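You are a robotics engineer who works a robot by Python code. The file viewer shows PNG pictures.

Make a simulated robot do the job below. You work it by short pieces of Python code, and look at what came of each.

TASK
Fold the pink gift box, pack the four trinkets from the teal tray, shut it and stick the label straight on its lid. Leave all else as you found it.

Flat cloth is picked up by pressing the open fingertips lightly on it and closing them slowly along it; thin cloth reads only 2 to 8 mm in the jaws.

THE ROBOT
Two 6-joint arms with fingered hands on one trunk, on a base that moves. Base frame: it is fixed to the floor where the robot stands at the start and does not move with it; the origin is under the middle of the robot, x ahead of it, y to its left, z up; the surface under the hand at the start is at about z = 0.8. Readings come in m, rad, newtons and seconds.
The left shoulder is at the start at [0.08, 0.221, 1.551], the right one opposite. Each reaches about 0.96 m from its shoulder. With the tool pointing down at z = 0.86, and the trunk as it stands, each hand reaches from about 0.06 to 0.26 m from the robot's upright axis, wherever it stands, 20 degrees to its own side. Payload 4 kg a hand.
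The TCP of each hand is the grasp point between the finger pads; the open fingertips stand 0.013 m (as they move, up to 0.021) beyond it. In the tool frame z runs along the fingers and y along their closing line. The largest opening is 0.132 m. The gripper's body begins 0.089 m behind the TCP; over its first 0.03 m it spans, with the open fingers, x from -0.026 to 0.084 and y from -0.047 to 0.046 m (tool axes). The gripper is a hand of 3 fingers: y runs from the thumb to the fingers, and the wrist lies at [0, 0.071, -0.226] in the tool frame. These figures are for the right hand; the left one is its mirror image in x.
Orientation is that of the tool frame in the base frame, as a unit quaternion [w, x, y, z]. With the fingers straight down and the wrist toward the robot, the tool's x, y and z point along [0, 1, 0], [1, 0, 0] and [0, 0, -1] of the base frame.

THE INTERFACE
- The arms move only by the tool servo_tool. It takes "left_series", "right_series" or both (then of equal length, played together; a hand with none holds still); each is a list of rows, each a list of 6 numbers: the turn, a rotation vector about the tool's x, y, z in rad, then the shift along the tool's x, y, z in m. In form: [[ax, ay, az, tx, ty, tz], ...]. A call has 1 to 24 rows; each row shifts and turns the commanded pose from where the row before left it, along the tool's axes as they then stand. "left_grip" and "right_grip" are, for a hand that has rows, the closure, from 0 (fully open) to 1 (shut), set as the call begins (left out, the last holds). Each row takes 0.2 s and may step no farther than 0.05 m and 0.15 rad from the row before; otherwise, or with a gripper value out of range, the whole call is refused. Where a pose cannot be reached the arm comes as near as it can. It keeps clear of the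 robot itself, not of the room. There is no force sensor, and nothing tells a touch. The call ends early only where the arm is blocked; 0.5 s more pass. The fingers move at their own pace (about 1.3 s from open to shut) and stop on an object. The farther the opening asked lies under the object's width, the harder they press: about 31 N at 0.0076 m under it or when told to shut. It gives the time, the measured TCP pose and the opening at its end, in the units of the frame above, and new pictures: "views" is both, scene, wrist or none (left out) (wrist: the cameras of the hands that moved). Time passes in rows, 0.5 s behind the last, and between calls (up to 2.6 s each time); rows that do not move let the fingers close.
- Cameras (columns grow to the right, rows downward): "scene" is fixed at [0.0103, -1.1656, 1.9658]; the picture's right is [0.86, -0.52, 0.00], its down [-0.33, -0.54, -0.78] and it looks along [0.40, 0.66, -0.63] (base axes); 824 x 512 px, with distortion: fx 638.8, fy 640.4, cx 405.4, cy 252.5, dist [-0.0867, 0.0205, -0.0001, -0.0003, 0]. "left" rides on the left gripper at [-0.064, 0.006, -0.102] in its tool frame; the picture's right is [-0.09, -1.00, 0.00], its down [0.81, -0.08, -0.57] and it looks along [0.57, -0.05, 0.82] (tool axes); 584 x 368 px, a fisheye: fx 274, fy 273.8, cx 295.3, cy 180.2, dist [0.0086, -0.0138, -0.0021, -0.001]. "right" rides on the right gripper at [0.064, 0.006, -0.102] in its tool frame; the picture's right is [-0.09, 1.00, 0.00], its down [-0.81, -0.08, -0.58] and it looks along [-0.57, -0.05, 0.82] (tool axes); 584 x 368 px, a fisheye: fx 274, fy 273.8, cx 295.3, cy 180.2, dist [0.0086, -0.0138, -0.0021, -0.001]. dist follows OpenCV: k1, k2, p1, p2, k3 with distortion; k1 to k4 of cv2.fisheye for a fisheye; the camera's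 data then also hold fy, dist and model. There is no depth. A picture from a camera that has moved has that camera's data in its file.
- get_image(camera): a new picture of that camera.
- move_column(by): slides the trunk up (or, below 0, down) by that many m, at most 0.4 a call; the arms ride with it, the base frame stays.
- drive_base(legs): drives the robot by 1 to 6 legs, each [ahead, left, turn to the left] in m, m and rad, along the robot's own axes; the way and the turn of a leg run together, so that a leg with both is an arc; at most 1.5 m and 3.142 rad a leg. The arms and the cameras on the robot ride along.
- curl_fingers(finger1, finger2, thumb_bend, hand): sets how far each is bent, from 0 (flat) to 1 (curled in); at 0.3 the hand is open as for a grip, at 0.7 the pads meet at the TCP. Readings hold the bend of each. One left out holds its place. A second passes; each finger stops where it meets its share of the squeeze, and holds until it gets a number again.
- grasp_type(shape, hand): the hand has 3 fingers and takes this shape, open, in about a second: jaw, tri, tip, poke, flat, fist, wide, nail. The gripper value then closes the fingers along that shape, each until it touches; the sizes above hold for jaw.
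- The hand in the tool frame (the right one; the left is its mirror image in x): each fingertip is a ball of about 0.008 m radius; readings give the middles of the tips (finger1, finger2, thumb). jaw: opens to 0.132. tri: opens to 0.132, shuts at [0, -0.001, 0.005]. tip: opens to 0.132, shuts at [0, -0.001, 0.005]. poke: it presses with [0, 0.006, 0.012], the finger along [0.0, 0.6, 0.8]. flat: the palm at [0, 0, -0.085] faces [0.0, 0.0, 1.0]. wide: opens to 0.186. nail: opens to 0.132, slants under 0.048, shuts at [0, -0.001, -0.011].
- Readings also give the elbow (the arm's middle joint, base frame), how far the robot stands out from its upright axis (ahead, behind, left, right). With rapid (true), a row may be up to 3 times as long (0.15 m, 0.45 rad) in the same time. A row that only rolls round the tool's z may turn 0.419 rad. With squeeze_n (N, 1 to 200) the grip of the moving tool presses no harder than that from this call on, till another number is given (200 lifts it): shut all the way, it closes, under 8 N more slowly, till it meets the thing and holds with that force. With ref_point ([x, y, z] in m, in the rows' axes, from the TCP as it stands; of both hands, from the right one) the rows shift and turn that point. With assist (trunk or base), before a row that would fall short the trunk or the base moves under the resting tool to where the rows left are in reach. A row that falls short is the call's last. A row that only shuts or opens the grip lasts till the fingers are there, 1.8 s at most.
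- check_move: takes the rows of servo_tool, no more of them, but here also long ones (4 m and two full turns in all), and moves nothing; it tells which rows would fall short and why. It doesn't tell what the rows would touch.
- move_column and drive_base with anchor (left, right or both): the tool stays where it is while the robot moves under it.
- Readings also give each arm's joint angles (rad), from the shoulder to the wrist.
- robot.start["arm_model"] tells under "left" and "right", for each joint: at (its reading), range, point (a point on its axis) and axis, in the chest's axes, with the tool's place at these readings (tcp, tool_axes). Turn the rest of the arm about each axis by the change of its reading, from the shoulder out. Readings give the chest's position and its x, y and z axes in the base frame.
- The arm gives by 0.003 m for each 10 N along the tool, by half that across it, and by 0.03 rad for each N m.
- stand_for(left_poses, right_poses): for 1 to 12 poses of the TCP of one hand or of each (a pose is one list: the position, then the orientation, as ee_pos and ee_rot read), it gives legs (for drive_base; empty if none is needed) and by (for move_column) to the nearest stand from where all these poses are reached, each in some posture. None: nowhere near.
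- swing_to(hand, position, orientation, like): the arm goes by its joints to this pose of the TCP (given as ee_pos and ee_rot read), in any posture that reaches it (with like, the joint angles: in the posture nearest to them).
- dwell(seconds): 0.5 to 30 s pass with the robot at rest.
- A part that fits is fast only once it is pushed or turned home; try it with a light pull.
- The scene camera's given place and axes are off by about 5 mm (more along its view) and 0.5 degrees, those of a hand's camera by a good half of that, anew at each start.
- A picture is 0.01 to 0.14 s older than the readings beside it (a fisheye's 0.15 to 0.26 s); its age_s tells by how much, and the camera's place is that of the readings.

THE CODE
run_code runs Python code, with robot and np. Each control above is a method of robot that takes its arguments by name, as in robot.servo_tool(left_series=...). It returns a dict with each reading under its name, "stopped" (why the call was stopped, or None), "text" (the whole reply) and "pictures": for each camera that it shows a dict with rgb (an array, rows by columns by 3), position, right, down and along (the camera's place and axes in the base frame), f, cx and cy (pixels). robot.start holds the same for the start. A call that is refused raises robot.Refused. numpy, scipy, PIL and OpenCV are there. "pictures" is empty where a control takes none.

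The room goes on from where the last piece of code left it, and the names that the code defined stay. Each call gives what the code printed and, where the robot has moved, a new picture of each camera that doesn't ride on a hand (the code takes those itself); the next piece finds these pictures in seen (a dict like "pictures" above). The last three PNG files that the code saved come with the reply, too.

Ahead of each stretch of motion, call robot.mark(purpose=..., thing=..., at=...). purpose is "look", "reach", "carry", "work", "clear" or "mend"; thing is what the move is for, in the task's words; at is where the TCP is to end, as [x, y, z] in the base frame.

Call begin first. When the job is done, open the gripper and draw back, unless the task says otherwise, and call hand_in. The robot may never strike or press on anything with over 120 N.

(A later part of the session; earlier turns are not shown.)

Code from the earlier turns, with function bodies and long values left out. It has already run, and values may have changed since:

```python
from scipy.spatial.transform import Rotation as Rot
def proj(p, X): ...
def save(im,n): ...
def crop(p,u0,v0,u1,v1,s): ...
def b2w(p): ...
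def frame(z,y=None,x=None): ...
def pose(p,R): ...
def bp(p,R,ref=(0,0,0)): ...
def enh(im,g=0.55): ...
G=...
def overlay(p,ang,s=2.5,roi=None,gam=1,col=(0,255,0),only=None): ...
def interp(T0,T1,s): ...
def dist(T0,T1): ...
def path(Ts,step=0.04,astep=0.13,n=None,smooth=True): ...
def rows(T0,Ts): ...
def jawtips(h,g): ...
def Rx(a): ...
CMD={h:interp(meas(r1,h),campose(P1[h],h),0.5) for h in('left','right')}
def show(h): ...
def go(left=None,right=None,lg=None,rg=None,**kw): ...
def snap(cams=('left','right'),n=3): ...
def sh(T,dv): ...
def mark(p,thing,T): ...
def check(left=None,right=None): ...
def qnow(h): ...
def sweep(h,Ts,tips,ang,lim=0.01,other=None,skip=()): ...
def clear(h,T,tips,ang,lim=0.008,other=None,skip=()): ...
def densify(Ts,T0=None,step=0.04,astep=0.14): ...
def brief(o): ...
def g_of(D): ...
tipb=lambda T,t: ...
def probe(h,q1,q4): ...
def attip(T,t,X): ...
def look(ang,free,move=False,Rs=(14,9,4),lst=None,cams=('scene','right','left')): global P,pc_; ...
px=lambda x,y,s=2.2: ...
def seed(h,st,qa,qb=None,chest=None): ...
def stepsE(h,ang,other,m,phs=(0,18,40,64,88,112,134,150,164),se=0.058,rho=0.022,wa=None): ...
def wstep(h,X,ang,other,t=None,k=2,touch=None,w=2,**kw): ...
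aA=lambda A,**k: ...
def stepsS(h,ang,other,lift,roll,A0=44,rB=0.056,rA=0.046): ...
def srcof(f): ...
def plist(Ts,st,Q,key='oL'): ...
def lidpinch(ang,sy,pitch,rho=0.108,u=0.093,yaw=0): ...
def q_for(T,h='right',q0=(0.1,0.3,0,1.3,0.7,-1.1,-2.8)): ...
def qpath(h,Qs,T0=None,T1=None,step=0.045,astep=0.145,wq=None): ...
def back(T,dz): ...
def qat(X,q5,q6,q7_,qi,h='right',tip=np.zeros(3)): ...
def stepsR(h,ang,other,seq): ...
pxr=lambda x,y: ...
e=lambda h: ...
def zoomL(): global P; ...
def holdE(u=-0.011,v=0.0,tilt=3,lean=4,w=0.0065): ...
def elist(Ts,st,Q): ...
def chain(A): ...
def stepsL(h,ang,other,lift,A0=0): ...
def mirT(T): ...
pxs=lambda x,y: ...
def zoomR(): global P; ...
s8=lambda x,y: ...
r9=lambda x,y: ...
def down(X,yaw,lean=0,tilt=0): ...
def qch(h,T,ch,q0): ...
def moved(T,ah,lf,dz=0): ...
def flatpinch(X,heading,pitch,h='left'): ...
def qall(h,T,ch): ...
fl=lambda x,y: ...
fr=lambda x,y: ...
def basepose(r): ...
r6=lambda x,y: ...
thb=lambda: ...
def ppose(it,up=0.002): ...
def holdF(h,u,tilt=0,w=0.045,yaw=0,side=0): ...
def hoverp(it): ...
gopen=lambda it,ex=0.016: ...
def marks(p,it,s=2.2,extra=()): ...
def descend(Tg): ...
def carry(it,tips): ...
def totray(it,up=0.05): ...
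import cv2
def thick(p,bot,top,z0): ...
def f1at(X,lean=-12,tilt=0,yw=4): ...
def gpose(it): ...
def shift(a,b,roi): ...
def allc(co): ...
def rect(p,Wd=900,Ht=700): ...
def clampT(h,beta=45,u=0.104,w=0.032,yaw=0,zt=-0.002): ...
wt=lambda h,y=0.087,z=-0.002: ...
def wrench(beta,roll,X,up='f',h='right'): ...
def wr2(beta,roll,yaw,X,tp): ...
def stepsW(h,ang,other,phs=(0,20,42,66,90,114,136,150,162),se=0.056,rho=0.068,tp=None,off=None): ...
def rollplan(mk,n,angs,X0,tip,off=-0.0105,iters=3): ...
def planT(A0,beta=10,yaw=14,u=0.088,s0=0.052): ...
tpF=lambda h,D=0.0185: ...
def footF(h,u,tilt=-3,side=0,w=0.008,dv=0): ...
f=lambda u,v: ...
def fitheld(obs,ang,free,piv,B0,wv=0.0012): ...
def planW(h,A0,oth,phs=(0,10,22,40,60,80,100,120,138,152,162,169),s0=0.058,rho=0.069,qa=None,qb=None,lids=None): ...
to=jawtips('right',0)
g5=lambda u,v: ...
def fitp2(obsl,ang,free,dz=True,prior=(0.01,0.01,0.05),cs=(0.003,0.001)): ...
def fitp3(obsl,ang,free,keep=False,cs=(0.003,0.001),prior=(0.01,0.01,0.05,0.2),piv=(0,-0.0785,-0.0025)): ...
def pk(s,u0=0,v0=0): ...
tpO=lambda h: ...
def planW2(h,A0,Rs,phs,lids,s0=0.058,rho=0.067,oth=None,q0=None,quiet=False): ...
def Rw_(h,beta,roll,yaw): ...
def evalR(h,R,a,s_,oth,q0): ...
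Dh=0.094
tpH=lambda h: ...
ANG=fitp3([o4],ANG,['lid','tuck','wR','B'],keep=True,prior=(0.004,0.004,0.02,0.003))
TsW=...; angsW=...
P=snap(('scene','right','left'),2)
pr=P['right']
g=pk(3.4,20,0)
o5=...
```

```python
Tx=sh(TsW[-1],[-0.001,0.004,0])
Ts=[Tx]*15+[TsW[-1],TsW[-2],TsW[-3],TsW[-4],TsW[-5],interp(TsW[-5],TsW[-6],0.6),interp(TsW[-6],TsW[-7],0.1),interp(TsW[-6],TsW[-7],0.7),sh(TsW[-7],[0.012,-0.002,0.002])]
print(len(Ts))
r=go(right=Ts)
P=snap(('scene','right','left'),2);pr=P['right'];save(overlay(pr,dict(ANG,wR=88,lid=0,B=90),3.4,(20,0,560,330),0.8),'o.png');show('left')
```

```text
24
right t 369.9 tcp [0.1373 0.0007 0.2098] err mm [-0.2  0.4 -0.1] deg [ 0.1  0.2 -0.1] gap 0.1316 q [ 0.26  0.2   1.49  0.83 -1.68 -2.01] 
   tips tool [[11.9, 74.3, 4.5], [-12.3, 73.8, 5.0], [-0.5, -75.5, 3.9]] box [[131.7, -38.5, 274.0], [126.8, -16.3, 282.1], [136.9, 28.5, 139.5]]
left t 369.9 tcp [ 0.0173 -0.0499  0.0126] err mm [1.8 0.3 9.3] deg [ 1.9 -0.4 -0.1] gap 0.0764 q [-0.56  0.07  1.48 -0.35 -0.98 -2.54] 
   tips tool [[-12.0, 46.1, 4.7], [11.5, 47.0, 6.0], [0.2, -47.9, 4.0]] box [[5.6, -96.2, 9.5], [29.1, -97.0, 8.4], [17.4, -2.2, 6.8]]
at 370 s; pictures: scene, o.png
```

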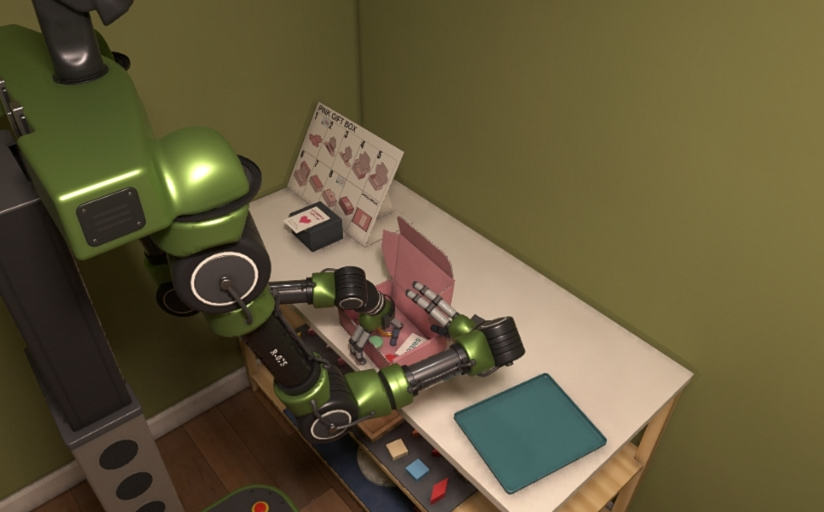

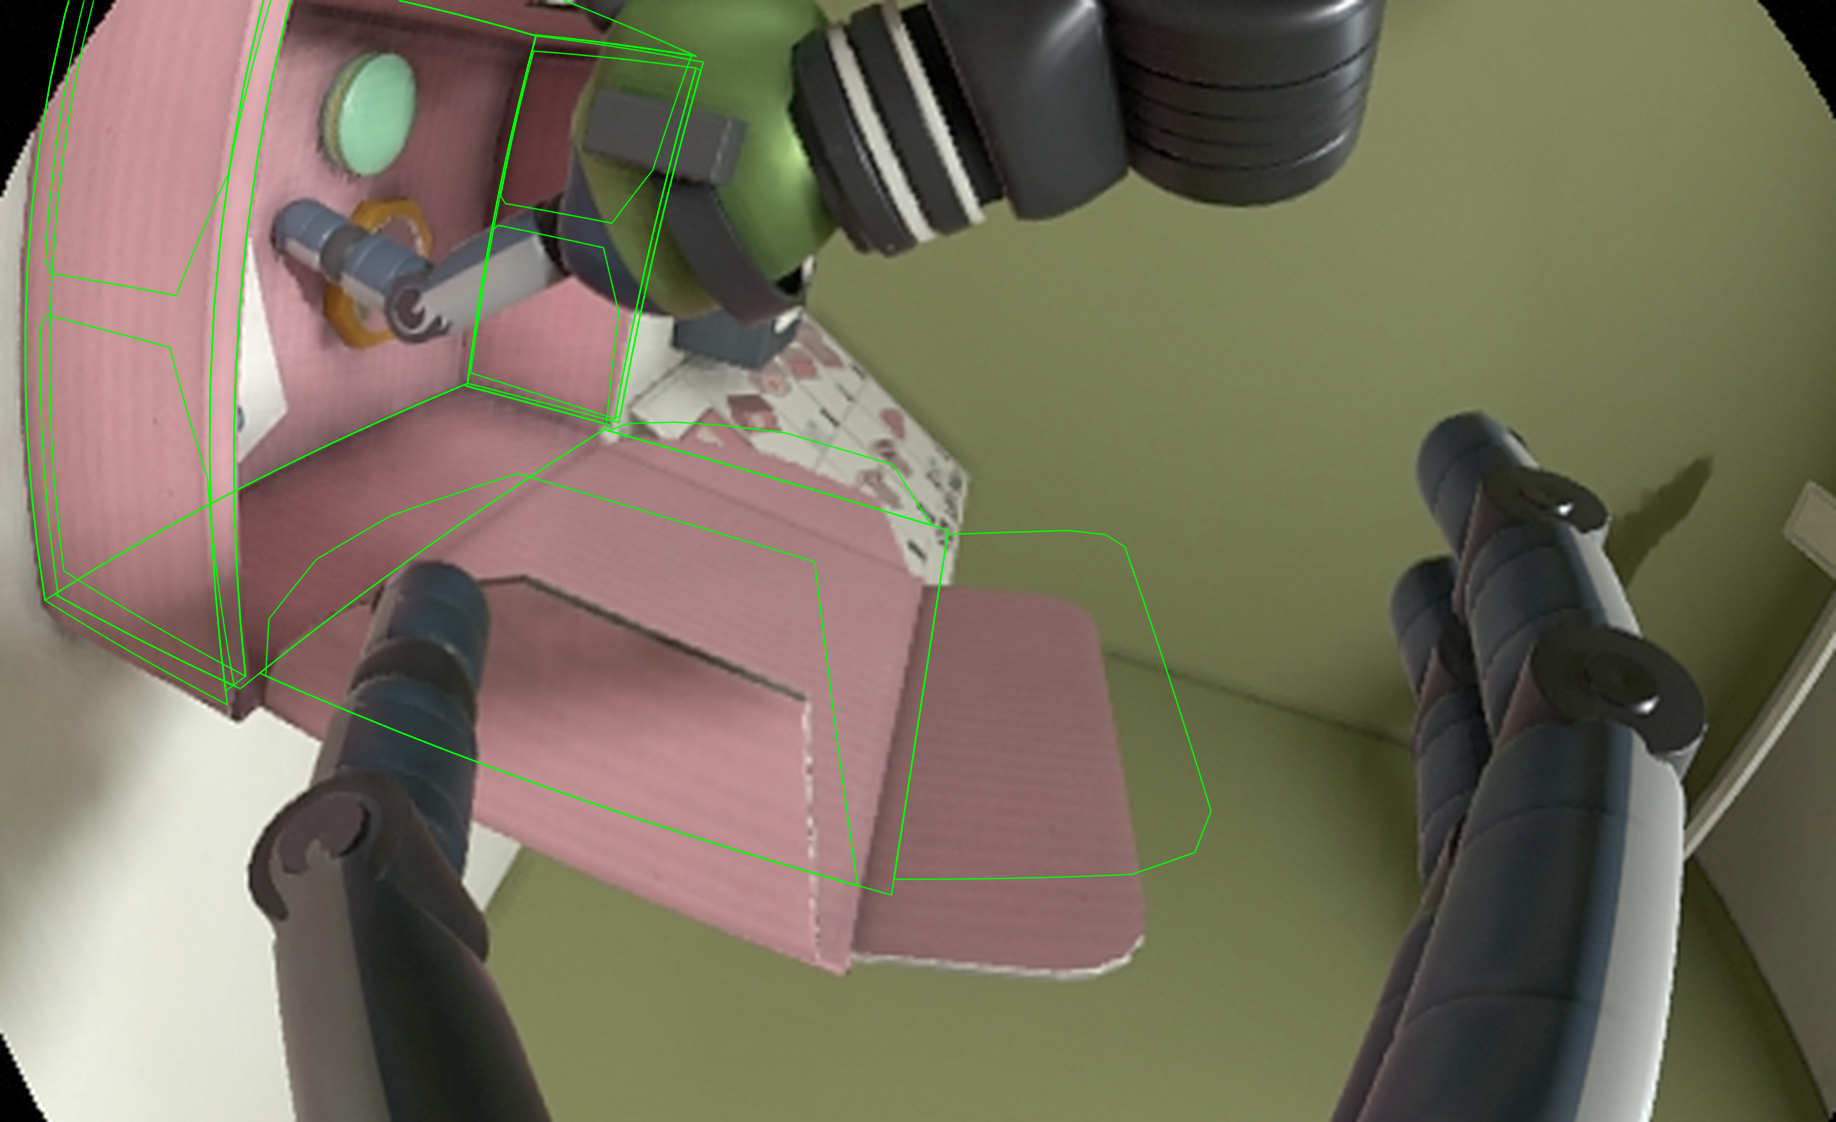

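```python
o6=[(pr,'wR',(G['we'],.2165,-0.002),g(524,579)),(pr,'wR',(G['we'],.2695,-0.002),g(804,700)),(pr,'lid',(0.107,.30),g(850,968)),(pr,'lid',(-0.107,.30),g(924,584)),(pr,'tuck',(G['at']-.003,G['tk']-.01),g(1125,958)),(pr,'tuck',(-G['at']+.006,G['tk']-.006),g(1082,608)),
    (pr,'base',(-0.1095,G['b']),g(462,387)),(pr,'lid',(-0.107,.1515),g(600,442)),(pr,'wR',(0.107,.1535,-0.002),g(262,708)),(pr,'wR',(0.107,.293,-0.002),g(817,960)),(pr,'wL',(-G['we'],.2695),g(882,510)),(pr,'base',(0.1205,G['b'],-0.0025),g(48,612))]
ANG=fitp3([o6],dict(ANG,wR=88,lid=-4,B=88),['lid','tuck','wR','B','wL'],keep=True,prior=(0.004,0.004,0.02,0.003))
save(overlay(pr,ANG,3.4,(20,0,560,330),0.8),'o.png');save(overlay(P['scene'],ANG,5,(310,200,510,400)),'s.png')
```

```text
box [ 0.5654 -0.2113  0.8059] 3.67 moved [-1.   2.9  0. ] tip -0.1 {'lid': -2.2, 'tuck': 20.1, 'wR': 84.8, 'B': 86.0, 'wL': -3.1} res [0.2 1.1 0.8 1.5 2.5 2.1 1.7 1.  0.7 1.3 1.8 3. ]
at 370 s; pictures: o.png, s.png
```

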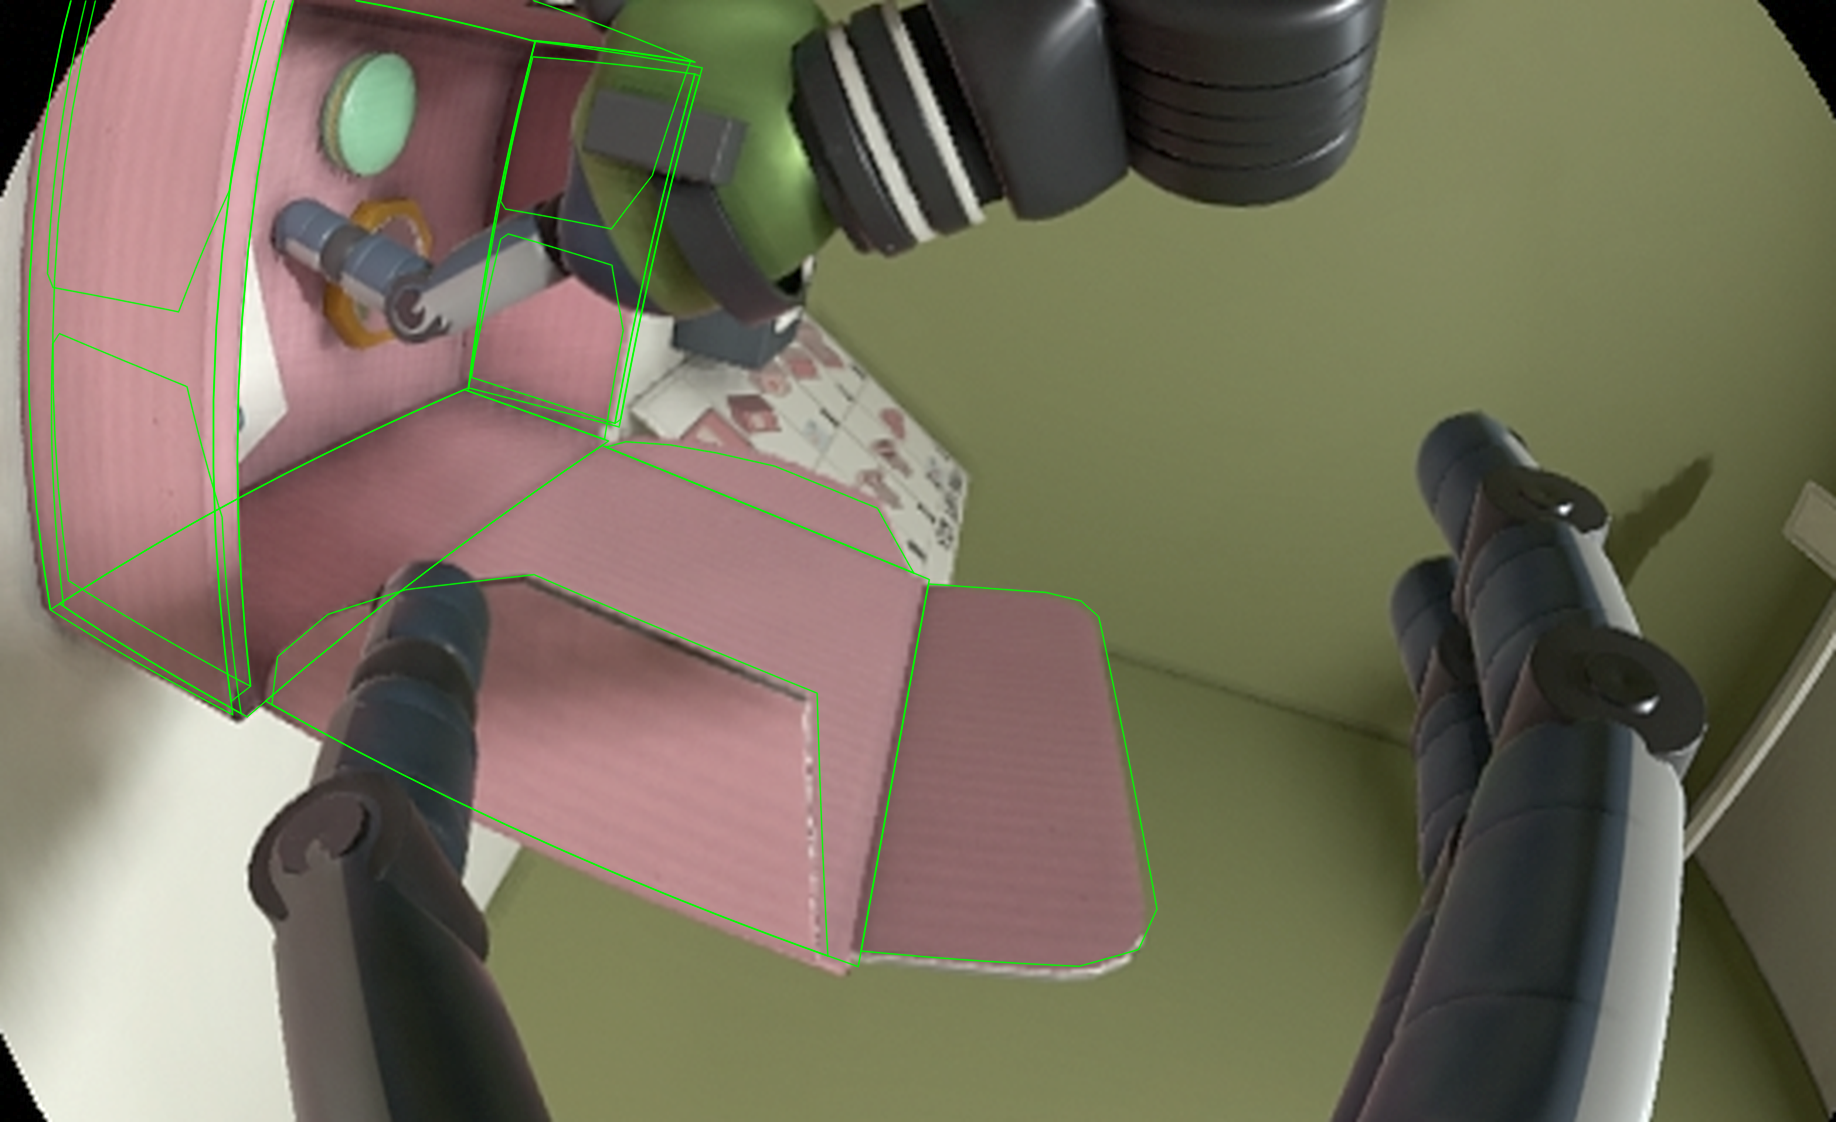

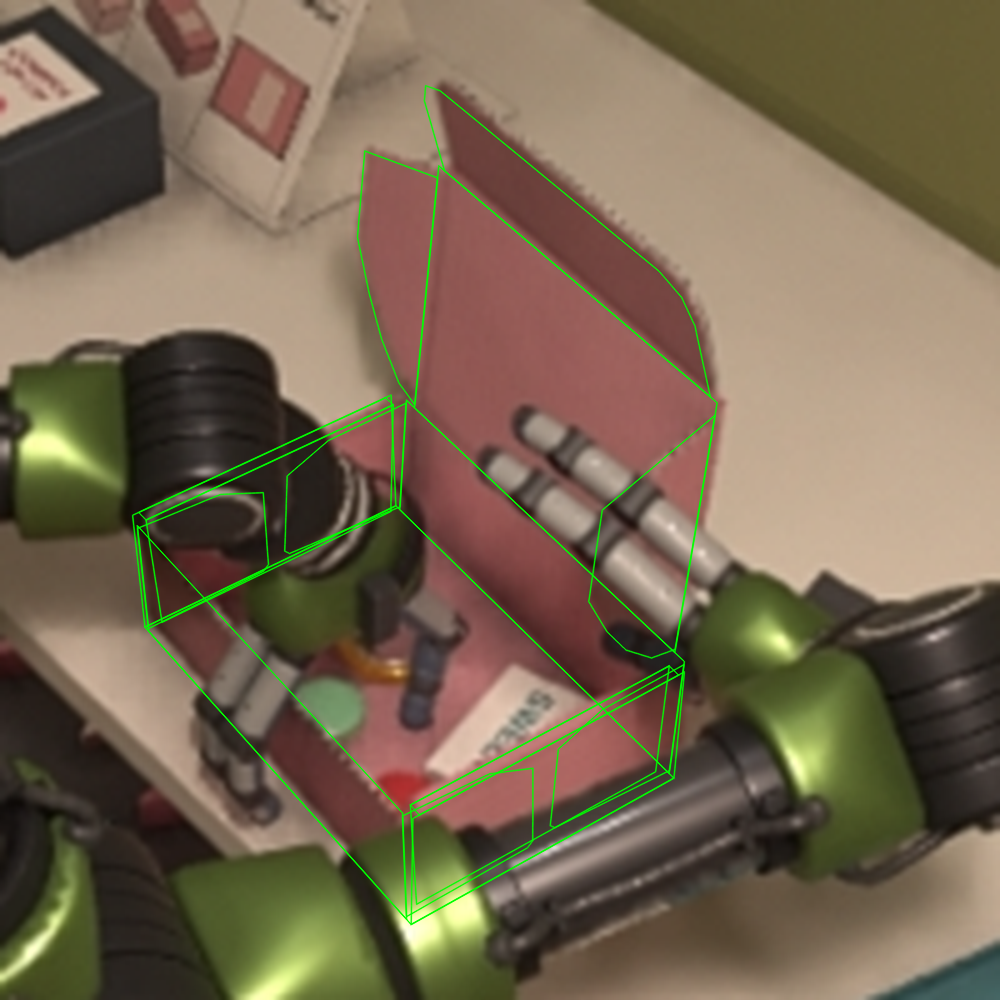

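```python
ANG['wL']=0
TRh=bp([0.013,0.003,0.008],Rx(-4)@frame([0,0,-1],y=[0,-1,0]),tpH('right')[2]);oth=('right',TRh,tpH('right'));print(brief(clear('right',TRh,tpH('right'),ANG,0.02)),[tipb(TRh,t).round(4) for t in tpH('right')])
for beta,roll,yaw in((8,21,-15),(12,22,-12),(15,24,-15),(18,26,-18)):
    R=Rw_('left',beta,roll,yaw);print(beta,roll,yaw,evalR('left',R,ANG,0.058,oth,[0.3,0.4,1.2,0.9,-1.65,-2.2]),evalR('left',Rw_('left',beta-3,roll,yaw+12),dict(ANG,wL=165,lid=-6),0.037,oth,[0.3,0.4,1.2,0.9,-1.65,-2.2]))
R0L,R1L=Rw_('left',12,22,-13),Rw_('left',8,21,-2)
def planL(A0,quiet=True):
    # B goes to its inner stop as the push begins, and to its outer stop at the end
    phs=[0,5,13,20,28,38,50,64,80,100,120,138,152,162,170]
    Bs=[A0['B'],89.5,91.3,91.3,91.3,91.3,91.3,91.3,91,90,88.5,87,86,86,86]
    lids=[A0['lid'],-1,2.5,6,8,7,5,3,1,0,-1,-2,-3,-4,-5]
    from scipy.spatial.transform import Slerp
    t=jawtips('left',0);sl=Slerp([0,40,171],Rot.from_matrix([R0L,R0L,R1L]));angs=[dict(A0,wL=p,lid=l,B=b) for p,l,b in zip(phs,lids,Bs)]
    Ts,uv=rollplan(lambda i,X:attip(pose(np.zeros(3),sl(phs[i]).as_matrix()),t[2],X),'wL',angs,(-(G['al']+0.057),0.1515+0.067),t[2]);q=[0.3,0.4,1.2,0.9,-1.65,-2.2]
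    if not quiet:
        for T,a,u_ in zip(Ts,angs,uv):
            q,_=q_for(T,'left',q);print(a['wL'],u_.round(4),tipb(T,t[2]).round(4),q.round(2),brief(clear('left',T,t,a,0.03,oth,skip=('B','base','eBR','eBL','iR','iL','oR','oL'))))
    return Ts,angs
TsL,angsL=planL(ANG,False);tol=jawtips('left',0)
TpreL=sh(TsL[0],[-0.003,0.010,0]);qp,_=q_for(TpreL,'left',[0.3,0.4,1.2,0.9,-1.65,-2.2])
L0=CMD['left'];La=sh(L0,[0,0,0.012]);Lb=sh(L0,[-0.004,0,0.05]);Lc=sh(L0,[-0.03,-0.005,0.105])
Ld=attip(interp(Lc,TpreL,0.5),tol[2],[-0.17,0.02,0.125]);Le=attip(interp(Lc,TpreL,0.8),tol[2],[-0.212,0.075,0.135]);Lf=attip(interp(Lc,TpreL,0.96),tol[2],[-0.197,0.112,0.14])
pL_=[La]+path([La,Lb,Lc,Ld,Le,Lf,TpreL],step=0.04,astep=0.135)
R0=CMD['right'];Rh=sh(TRh,[0,0,0.095]);Ra=attip(interp(R0,Rh,0.25),to[2],[0.16,0.0,0.14]);Rb=attip(interp(R0,Rh,0.65),to[2],[0.10,-0.015,0.13])
pR_=path([R0,Ra,Rb,Rh],n=len(pL_)-2);pR_=[R0]*2+pR_
print(len(pL_),max(dist(a,b)[1] for a,b in zip(pR_[:-1],pR_[1:])))
for g_ in(0,0.42): print('L',brief(sweep('left',densify(pL_[1:],step=.01,astep=.04),jawtips('left',g_),ANG,0.02)),'R',brief(sweep('right',densify(pR_,step=.01,astep=.04),jawtips('right',g_),ANG,0.02)))
print([round(min([v for k,v in clear('right',a,to,ANG,0.3,('left',b,tol)).items() if k.startswith('hand')]+[300])) for a,b in zip(pR_,pL_)])
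q=qnow('left');q2=qnow('right')
for T,T2 in zip(pL_,pR_): q,_=q_for(T,'left',q);q2,_=q_for(T2,'right',q2);print(q.round(2),q2.round(2))
check(left=pL_,right=pR_)
```

```text
base:th_tip=0@None F:f1_0=3@None table:th_tip=2@None [array([ 0.025 , -0.0908,  0.0136]), array([ 0.001 , -0.0908,  0.0136]), array([0.013, 0.003, 0.008])]
8 21 -15 (array([ 0.29,  0.65,  0.84,  0.8 , -1.67, -2.34]), 60, 2, 55) (array([ 0.17,  0.34,  1.31,  0.86, -1.57, -1.99]), 60, 4, 14)
12 22 -12 (array([ 0.28,  0.55,  1.05,  0.77, -1.65, -2.24]), 60, 1, 47) (array([ 0.15,  0.28,  1.44,  0.79, -1.52, -1.91]), 60, 4, 17)
15 24 -15 (array([ 0.27,  0.53,  1.09,  0.74, -1.64, -2.27]), 60, 1, 49) (array([ 0.14,  0.27,  1.47,  0.76, -1.52, -1.94]), 54, 4, 17)
18 26 -18 (array([ 0.27,  0.51,  1.14,  0.72, -1.64, -2.31]), 60, 1, 53) (array([ 0.13,  0.27,  1.49,  0.73, -1.52, -1.98]), 46, 4, 17)
0 [-0.164   0.2185] [-0.164   0.1001  0.1395] [ 0.28  0.56  1.03  0.77 -1.65 -2.25] wL:th_2=1@None
5 [-0.1633  0.2178] [-0.164   0.0852  0.1404] [ 0.29  0.51  1.11  0.77 -1.68 -2.24] wL:th_2=2@None
13 [-0.1622  0.2171] [-0.1631  0.0691  0.1395] [ 0.3   0.46  1.19  0.77 -1.71 -2.23] wL:th_tip=2@None
20 [-0.1612  0.2166] [-0.1615  0.0587  0.1377] [ 0.3   0.43  1.23  0.77 -1.72 -2.22] wL:th_tip=2@None
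28 [-0.1601  0.2164] [-0.1588  0.0497  0.1357] [ 0.3   0.4   1.27  0.77 -1.73 -2.22] wL:th_tip=2@None
38 [-0.1587  0.2165] [-0.1542  0.0429  0.1351] [ 0.3   0.37  1.3   0.77 -1.73 -2.21] wL:th_tip=2@None
50 [-0.1571  0.2167] [-0.1473  0.037   0.1355] [ 0.29  0.34  1.35  0.78 -1.73 -2.18] wL:th_tip=3@None
64 [-0.1553  0.2168] [-0.1376  0.032   0.1364] [ 0.28  0.31  1.39  0.79 -1.72 -2.15] wL:th_tip=2@None
80 [-0.1532  0.2168] [-0.1254  0.03    0.1379] [ 0.26  0.29  1.43  0.79 -1.71 -2.11] wL:th_tip=3@None
100 [-0.1507  0.2168] [-0.1098  0.0325  0.1395] [ 0.24  0.27  1.45  0.8  -1.68 -2.06] wL:th_tip=2@None
120 [-0.1481  0.2166] [-0.0956  0.0413  0.141 ] [ 0.21  0.27  1.45  0.8  -1.64 -2.02] wL:th_tip=3@None
138 [-0.1457  0.2163] [-0.0852  0.0532  0.1416] [ 0.18  0.28  1.43  0.81 -1.61 -1.98] lid:th_2=25@None wL:th_tip=2@None
152 [-0.1439  0.2161] [-0.0793  0.064   0.1413] [ 0.17  0.3   1.4   0.81 -1.58 -1.97] lid:th_2=19@None wL:th_tip=3@None
162 [-0.1426  0.2159] [-0.0764  0.0707  0.1407] [ 0.16  0.31  1.39  0.81 -1.56 -1.96] lid:th_2=13@None wL:th_tip=2@None
170 [-0.1416  0.2158] [-0.0748  0.0764  0.1401] [ 0.16  0.32  1.37  0.81 -1.55 -1.95] lid:th_2=8@None wL:th_tip=3@None
16 0.12141938299776613
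L wL:th_2=11@56 R wR:th_tip=18@0
L F:f2_tip=13@0 wL:th_tip=-2@55 R wR:th_tip=19@0
[69, 70, 85, 99, 126, 162, 177, 179, 181, 186, 200, 210, 196, 180, 166, 126]
[-0.56  0.07  1.52 -0.34 -1.01 -2.56] [ 0.26  0.2   1.49  0.83 -1.68 -2.01]
[-0.55  0.05  1.65 -0.31 -1.12 -2.61] [ 0.26  0.2   1.49  0.83 -1.68 -2.01]
[-0.52  0.03  1.79 -0.28 -1.22 -2.68] [ 0.26  0.19  1.56  0.76 -1.71 -2.08]
[-0.45  0.03  1.87 -0.2  -1.3  -2.72] [ 0.25  0.17  1.63  0.69 -1.73 -2.14]
[-0.33  0.04  1.89 -0.08 -1.37 -2.73] [ 0.22  0.15  1.69  0.63 -1.74 -2.2 ]
[-0.22  0.06  1.89  0.03 -1.44 -2.74] [ 0.19  0.13  1.75  0.55 -1.74 -2.27]
[-0.1   0.09  1.87  0.14 -1.51 -2.74] [ 0.14  0.11  1.81  0.48 -1.73 -2.32]
[ 0.01  0.13  1.83  0.23 -1.57 -2.73] [ 0.08  0.08  1.87  0.4  -1.7  -2.35]
[ 0.1   0.17  1.77  0.32 -1.63 -2.71] [-0.    0.06  1.91  0.31 -1.67 -2.38]
[ 0.18  0.22  1.7   0.4  -1.68 -2.67] [-0.09  0.04  1.94  0.22 -1.63 -2.41]
[ 0.24  0.29  1.59  0.47 -1.71 -2.62] [-0.18  0.04  1.95  0.12 -1.59 -2.43]
[ 0.28  0.38  1.44  0.53 -1.72 -2.57] [-0.26  0.04  1.94  0.03 -1.55 -2.45]
[ 0.31  0.46  1.28  0.59 -1.71 -2.51] [-0.35  0.05  1.91 -0.07 -1.5  -2.47]
[ 0.31  0.55  1.12  0.65 -1.69 -2.44] [-0.43  0.07  1.86 -0.17 -1.44 -2.49]
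[ 0.31  0.63  0.95  0.71 -1.65 -2.38] [-0.5   0.1   1.79 -0.27 -1.38 -2.5 ]
[ 0.28  0.6   0.97  0.76 -1.63 -2.27] [-0.57  0.14  1.7  -0.37 -1.32 -2.5 ]
every row is in reach
left fingertips at the last pose, as now bent (base frame): [[0.605, -0.054, 1.052], [0.626, -0.058, 1.062], [0.653, -0.042, 0.972]]
right fingertips at the last pose, as now bent (base frame): [[0.449, -0.243, 0.917], [0.448, -0.22, 0.917], [0.597, -0.222, 0.908]]
at 370 s; pictures: scene
```

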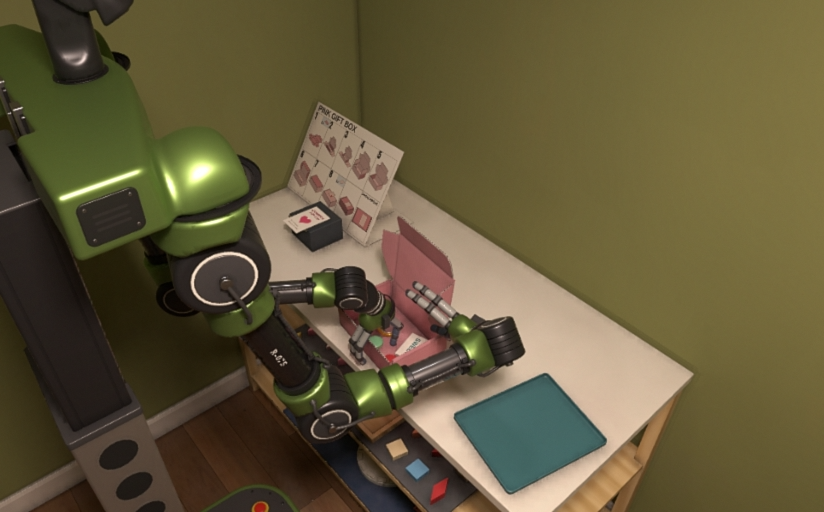

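```python
mark('clear','box floor (left hand lets go)',pL_[3])
r=go(left=pL_[:4],right=pR_[:4],rg=g_of(Dh))
P=snap(('scene','right','left'),2);save(np.hstack([overlay(P['left'],ANG,1.65,gam=.8),overlay(P['right'],ANG,1.65)]),'o.png')
pl=P['left'];im=enh(crop(pl,250,0,584,300,3.5),0.7).copy()
m=proj(pl,b2w(np.array([[0.013+0.008*np.cos(a),0.003+0.008*np.sin(a),0.002] for a in np.linspace(0,6.3,25)])));cv2.polylines(im,[((m-[250,0]+.5)*3.5*8-4).astype(np.int32)],False,(255,255,0),1,cv2.LINE_AA,3);save(im,'l.png')
```

```text
left t 371.3 tcp [-0.0221 -0.0607  0.1184] err mm [ 1.1 -3.2  2.3] deg [ 0.1 -0.2 -0.5] gap 0.0772 q [-0.44  0.04  1.84 -0.19 -1.31 -2.73] 
   tips tool [[-12.0, 46.1, 4.7], [11.5, 47.0, 6.0], [0.3, -47.9, 3.6]] box [[-32.7, -107.4, 117.8], [-9.2, -107.7, 117.7], [-22.8, -13.4, 110.0]]
right t 371.3 tcp [ 0.1472 -0.0265  0.2068] err mm [-1.1  1.4  1.3] deg [ 0.1  0.1 -0. ] gap 0.0758 q [ 0.25  0.17  1.64  0.69 -1.73 -2.14] 
   tips tool [[12.2, 45.7, 5.7], [-11.4, 45.9, 6.6], [-0.4, -46.4, 4.7]] box [[139.9, -60.8, 239.1], [130.6, -41.5, 249.0], [149.3, -4.2, 165.9]]
at 371 s; pictures: scene, o.png, l.png
```

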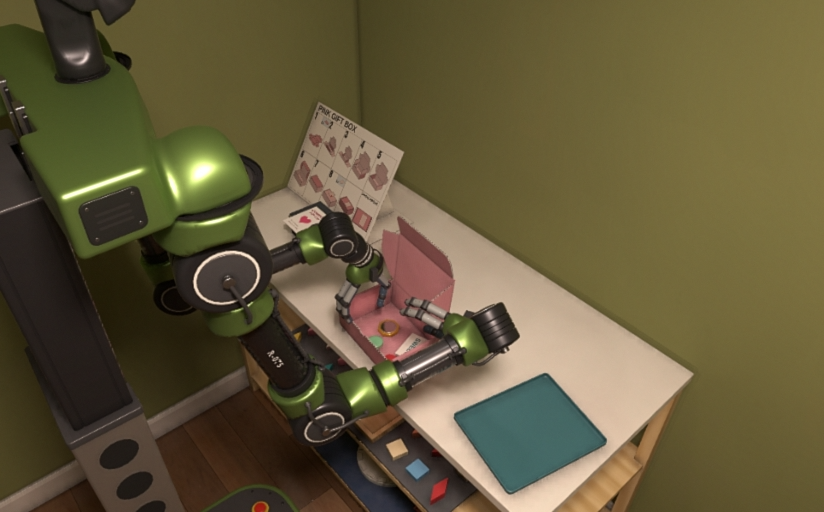

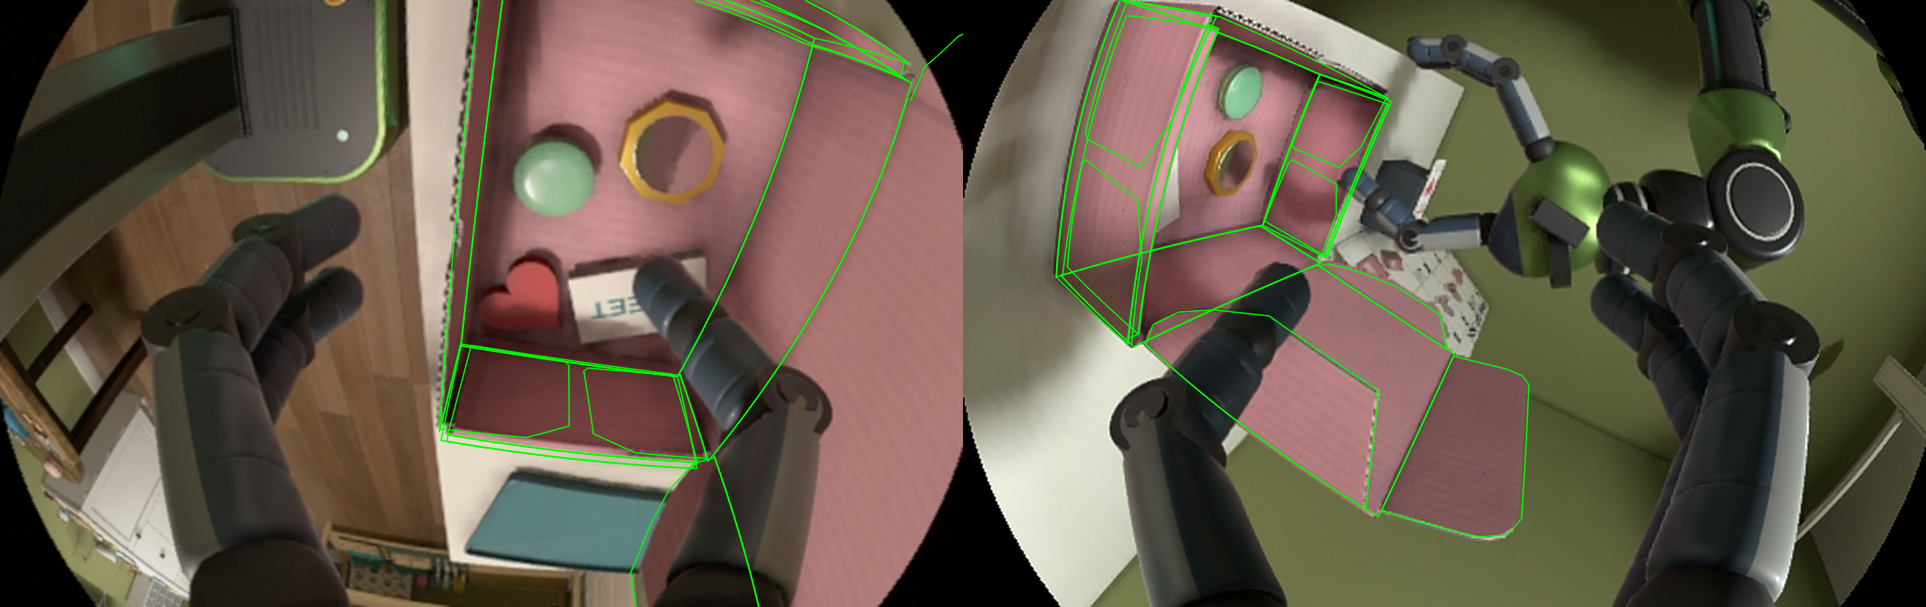

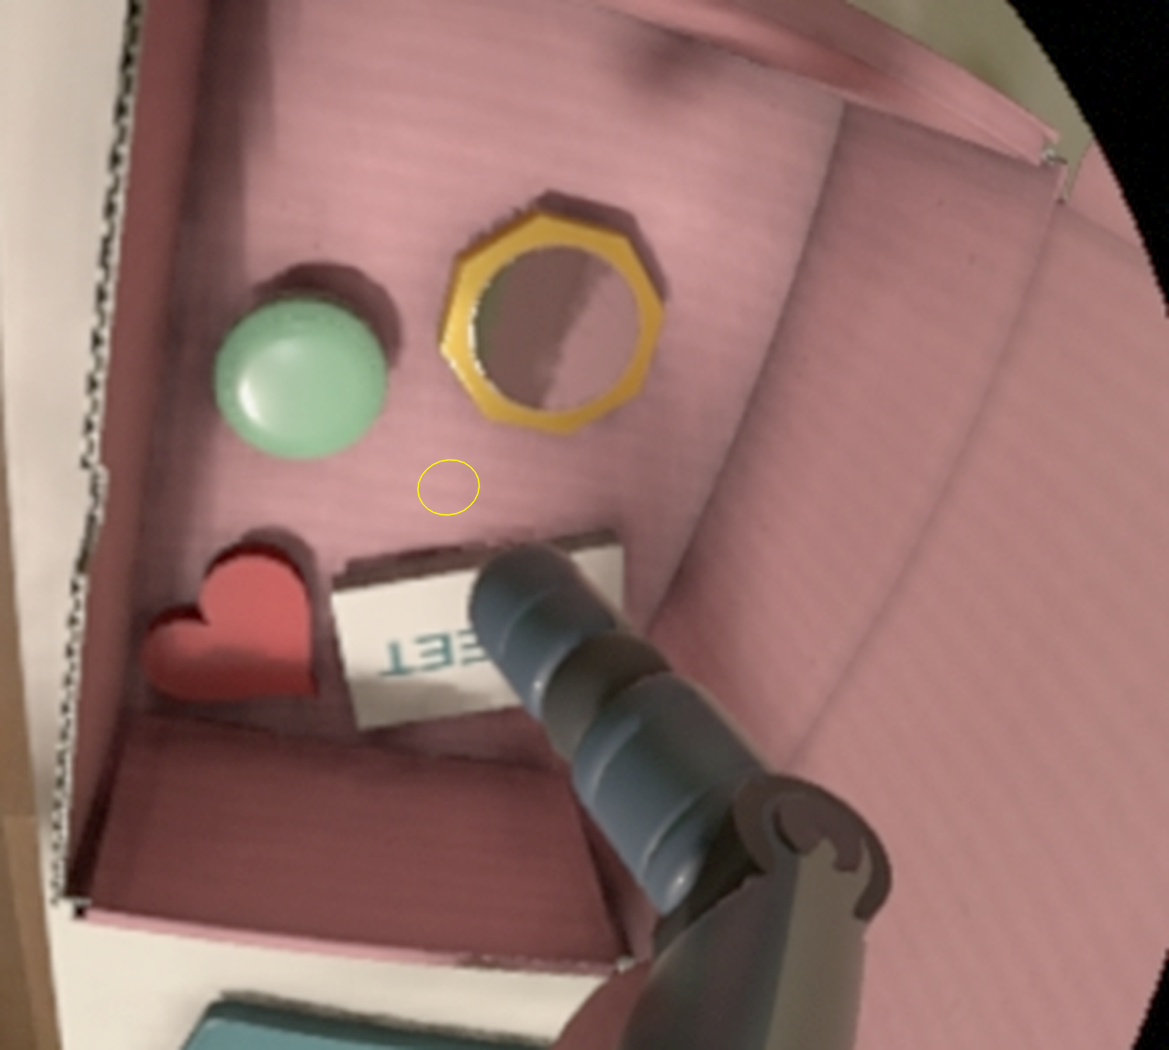

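```python
ANG['F']=87.5
TRh=bp([0.015,-0.003,0.008],Rx(-4)@frame([0,0,-1],y=[0,-1,0]),tpH('right')[2]);oth=('right',TRh,tpH('right'))
R0=CMD['right'];Rh=sh(TRh,[0,0,0.088]);Rb=attip(interp(R0,Rh,0.6),tpH('right')[2],[0.085,-0.018,0.135])
pR2=path([R0,Rb,Rh],n=11)+[sh(TRh,[0,0,dz]) for dz in(0.05,0.02,0.004,-0.004,-0.0095)]
pL2=path([pL_[3]]+pL_[4:],n=14,smooth=False)
print(max(dist(a,b)[1] for a,b in zip([R0]+pR2[:-1],pR2)),brief(sweep('right',densify(pR2[:-2],step=.01,astep=.04),tpH('right'),ANG,0.02)),brief(sweep('left',densify(pL2,step=.01,astep=.04),tol,ANG,0.02)))
print([round(min([v for k,v in clear('right',a,tpH('right'),ANG,0.3,('left',b,tol)).items() if k.startswith('hand')]+[300])) for a,b in zip(pR2,pL2)])
txt=robot.check_move(left_series=rows(CMD['left'],pL2+[pL2[-1]]*2),right_series=rows(CMD['right'],pR2))['text'];print(txt)
if txt.startswith('every'):
    mark('reach','left wing of the lid (right hand: box floor)',TpreL)
    r=go(left=pL2,right=pR2,lg=0.0)
    P=snap(('scene','right','left'),2);save(overlay(P['right'],ANG,2,gam=.8),'r.png');save(overlay(P['left'],ANG,4.5,(164,0,564,240),0.8),'o.png')
```

```text
0.13245750872483583 wR:th_1=8@22 F:f1_tip=8@43 base:th_tip=4@49 table:th_tip=6@49 wL:th_2=11@40
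[109, 132, 148, 147, 149, 154, 161, 171, 154, 139, 131, 156, 169, 153]
every row is in reach
left fingertips at the last pose, as now bent (base frame): [[0.605, -0.054, 1.052], [0.626, -0.058, 1.062], [0.653, -0.042, 0.971]]
right fingertips at the last pose, as now bent (base frame): [[0.473, -0.243, 0.811], [0.47, -0.22, 0.81], [0.562, -0.226, 0.805]]
left t 376.1 tcp [-0.1627  0.0796  0.2091] err mm [-0.8 -0.7  0.8] deg [ 0.1 -0.2 -0.1] gap 0.1312 q [ 0.27  0.63  0.88  0.75 -1.61 -2.29] 
   tips tool [[-11.7, 73.3, 4.6], [11.5, 74.4, 4.7], [-0.3, -75.9, 3.8]] box [[-152.2, 38.7, 270.3], [-147.1, 59.2, 280.0], [-167.9, 109.6, 139.5]]
right t 376.1 tcp [ 0.0131 -0.0503  0.0124] err mm [-1.9 -0.2  6.6] deg [ 1.3  0.  -0. ] gap 0.0753 q [-0.58  0.1   1.44 -0.44 -1.05 -2.37] 
   tips tool [[12.0, 46.4, 5.3], [-12.1, 47.2, 4.9], [0.0, -45.6, 4.6]] box [[25.1, -96.9, 9.3], [1.0, -97.6, 9.7], [13.2, -4.9, 5.7]]
at 376 s; pictures: scene, r.png, o.png
```

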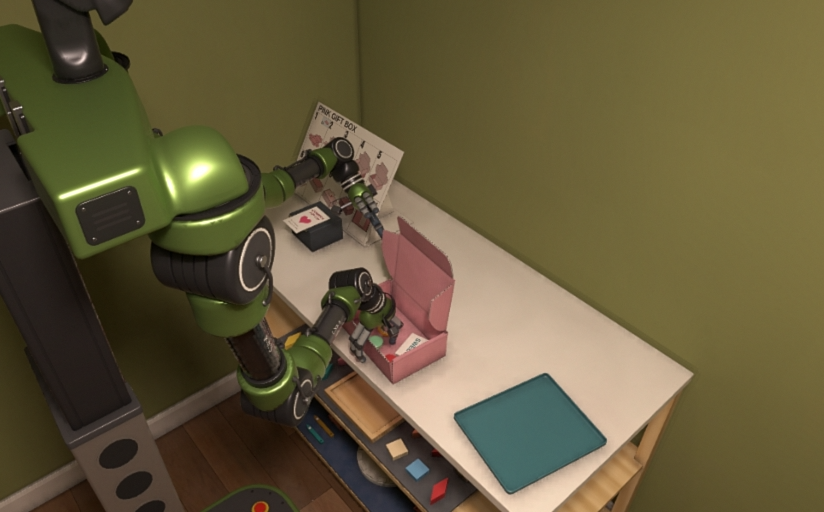

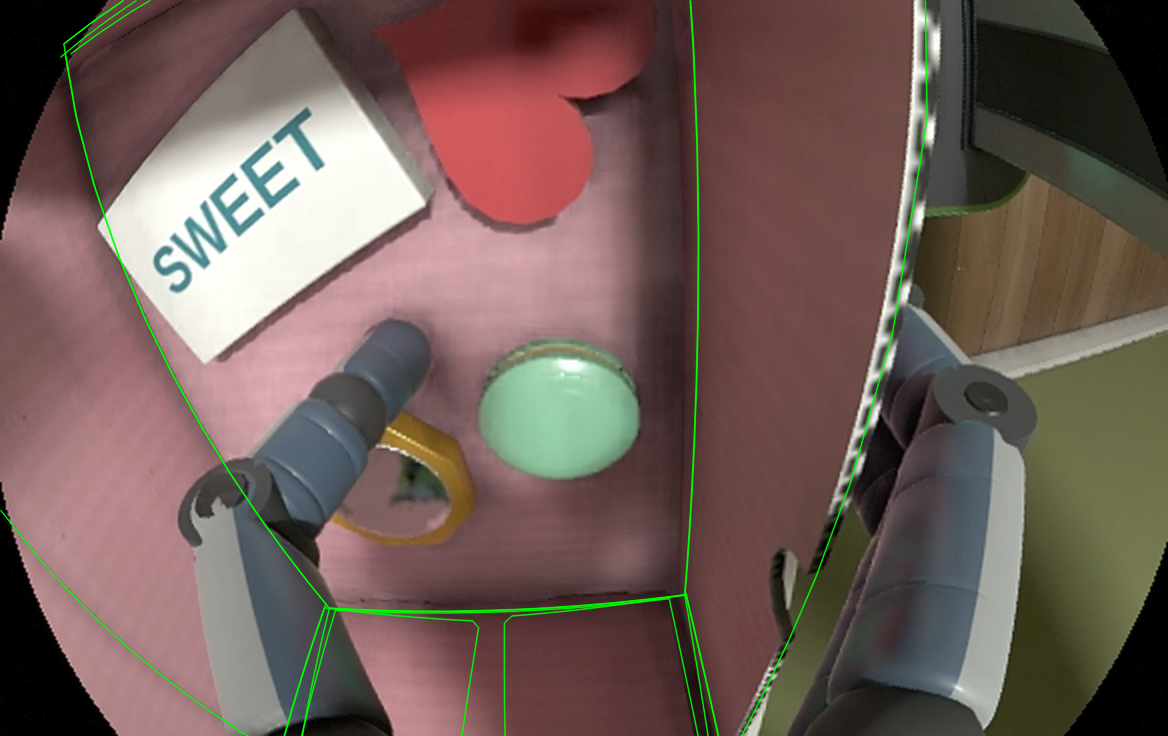

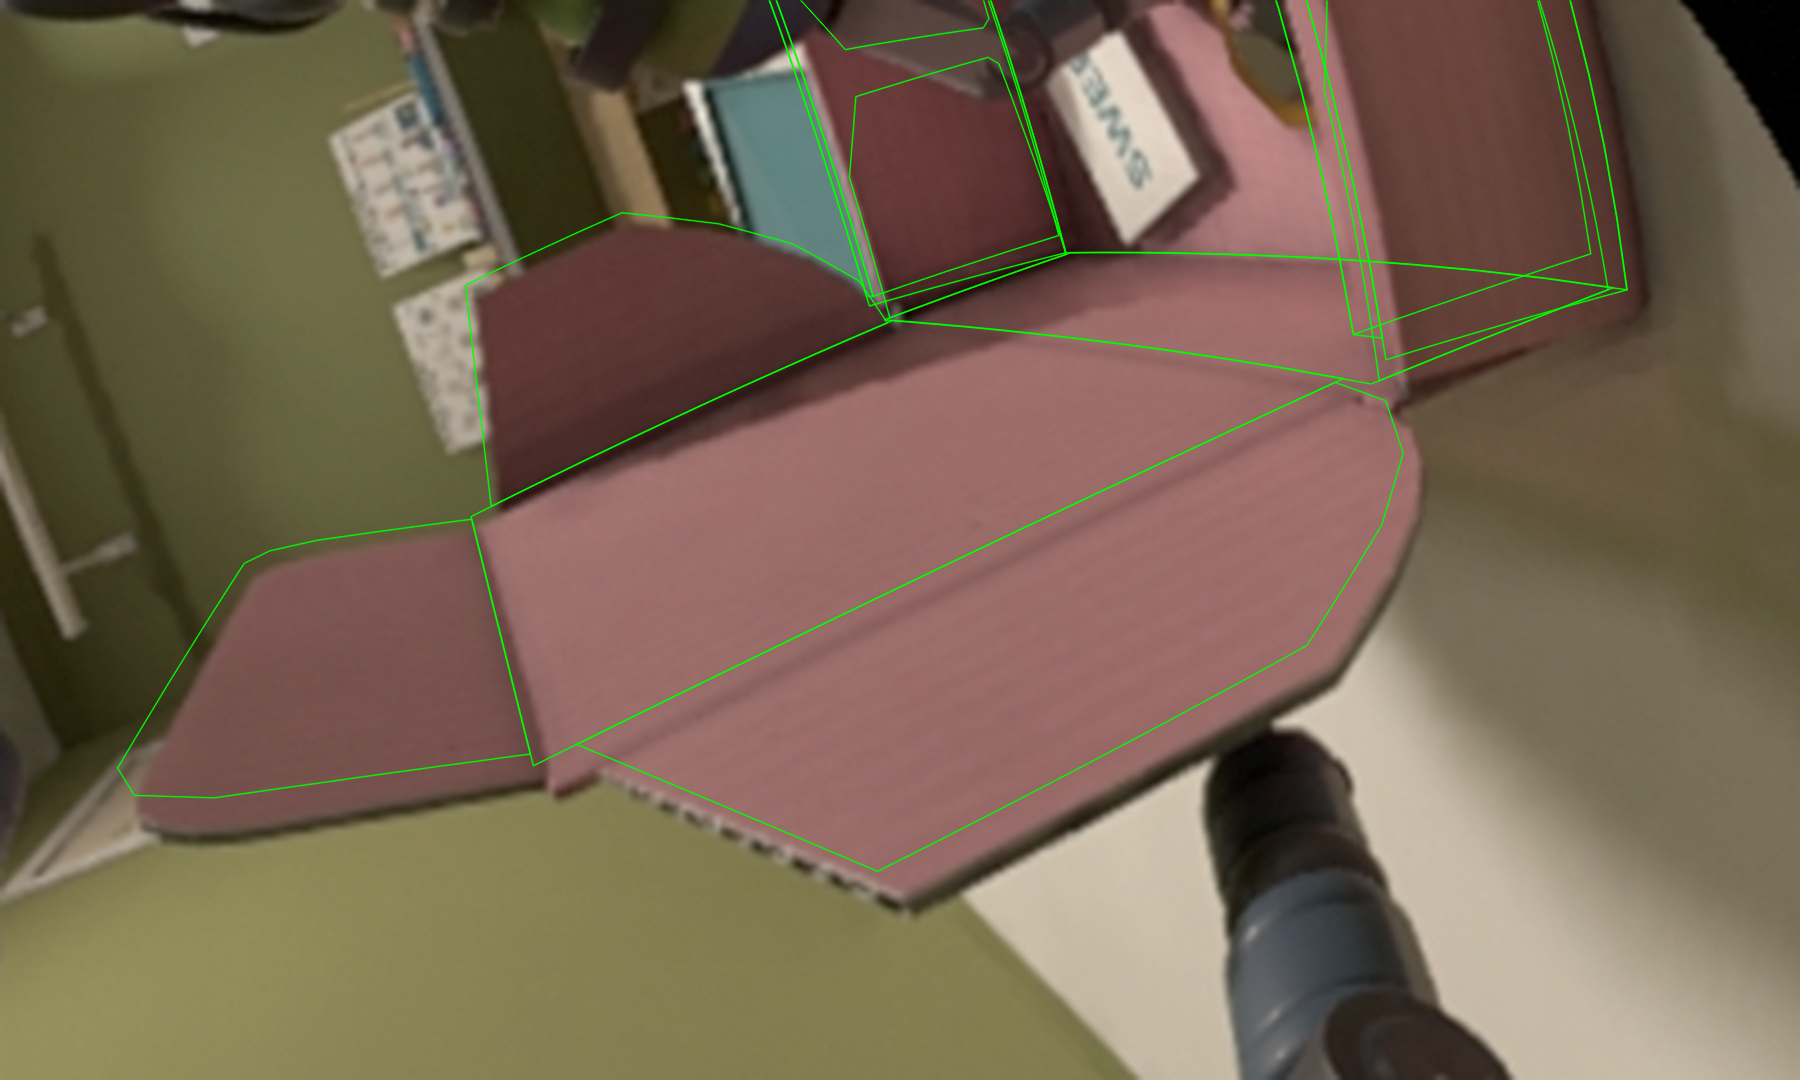

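```python
pl=P['left'];g=pk(4.5,164,0)
o7=[(pl,'wL',(-G['we'],.2165),g(1335,668)),(pl,'wL',(-G['we'],.2695),g(905,897)),(pl,'wL',(-0.107,.293),g(600,768)),(pl,'lid',(-0.107,.30),g(552,790)),(pl,'lid',(0.107,.30),g(478,526)),(pl,'tuck',(-G['at']+.003,G['tk']-.01),g(165,826)),(pl,'tuck',(G['at']-.02,G['tk']),g(255,577)),
    (pl,'lid',(-0.107,.1515),g(1360,400)),(pl,'base',(-0.1205,G['b'],-0.0025),g(1648,305)),(pl,'lid',(0.107,.1515),g(895,322)),(pl,'wR',(G['we'],.2695),g(476,297)),(pl,'wR',(G['we'],.2165),g(630,224))]
ANG=fitp3([o7],ANG,['lid','tuck','wR','B'],keep=True,prior=(0.004,0.004,0.02,0.003))
save(overlay(pl,ANG,4.5,(164,0,564,240),0.8),'o.png');show('left')
oth=('right',CMD['right'],tpH('right'));TsL,angsL=planL(ANG,True);print(dist(CMD['left'],TsL[0]),tipb(TsL[0],tol[2]))
```

```text
box [ 0.568  -0.2092  0.8059] 3.81 moved [-1.9  2.7  0. ] tip -0.1 {'lid': -2.5, 'tuck': 19.5, 'wR': 80.9, 'B': 86.2} res [1.  0.9 1.2 0.7 0.4 1.3 0.5 1.5 1.8 2.1 0.6 0.4]
left t 376.1 tcp [-0.1606  0.0774  0.2091] err mm [-0.8 -0.7  0.8] deg [ 0.1 -0.2 -0.1] gap 0.1312 q [ 0.27  0.63  0.88  0.75 -1.61 -2.29] 
   tips tool [[-11.7, 73.3, 4.6], [11.5, 74.4, 4.7], [-0.3, -75.9, 3.8]] box [[-150.2, 36.4, 270.3], [-145.1, 56.9, 280.0], [-165.7, 107.4, 139.5]]
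(np.float64(0.007824940385705846), 3.4937183011229737e-17) [-0.164   0.1     0.1395]
at 376 s; pictures: o.png
```

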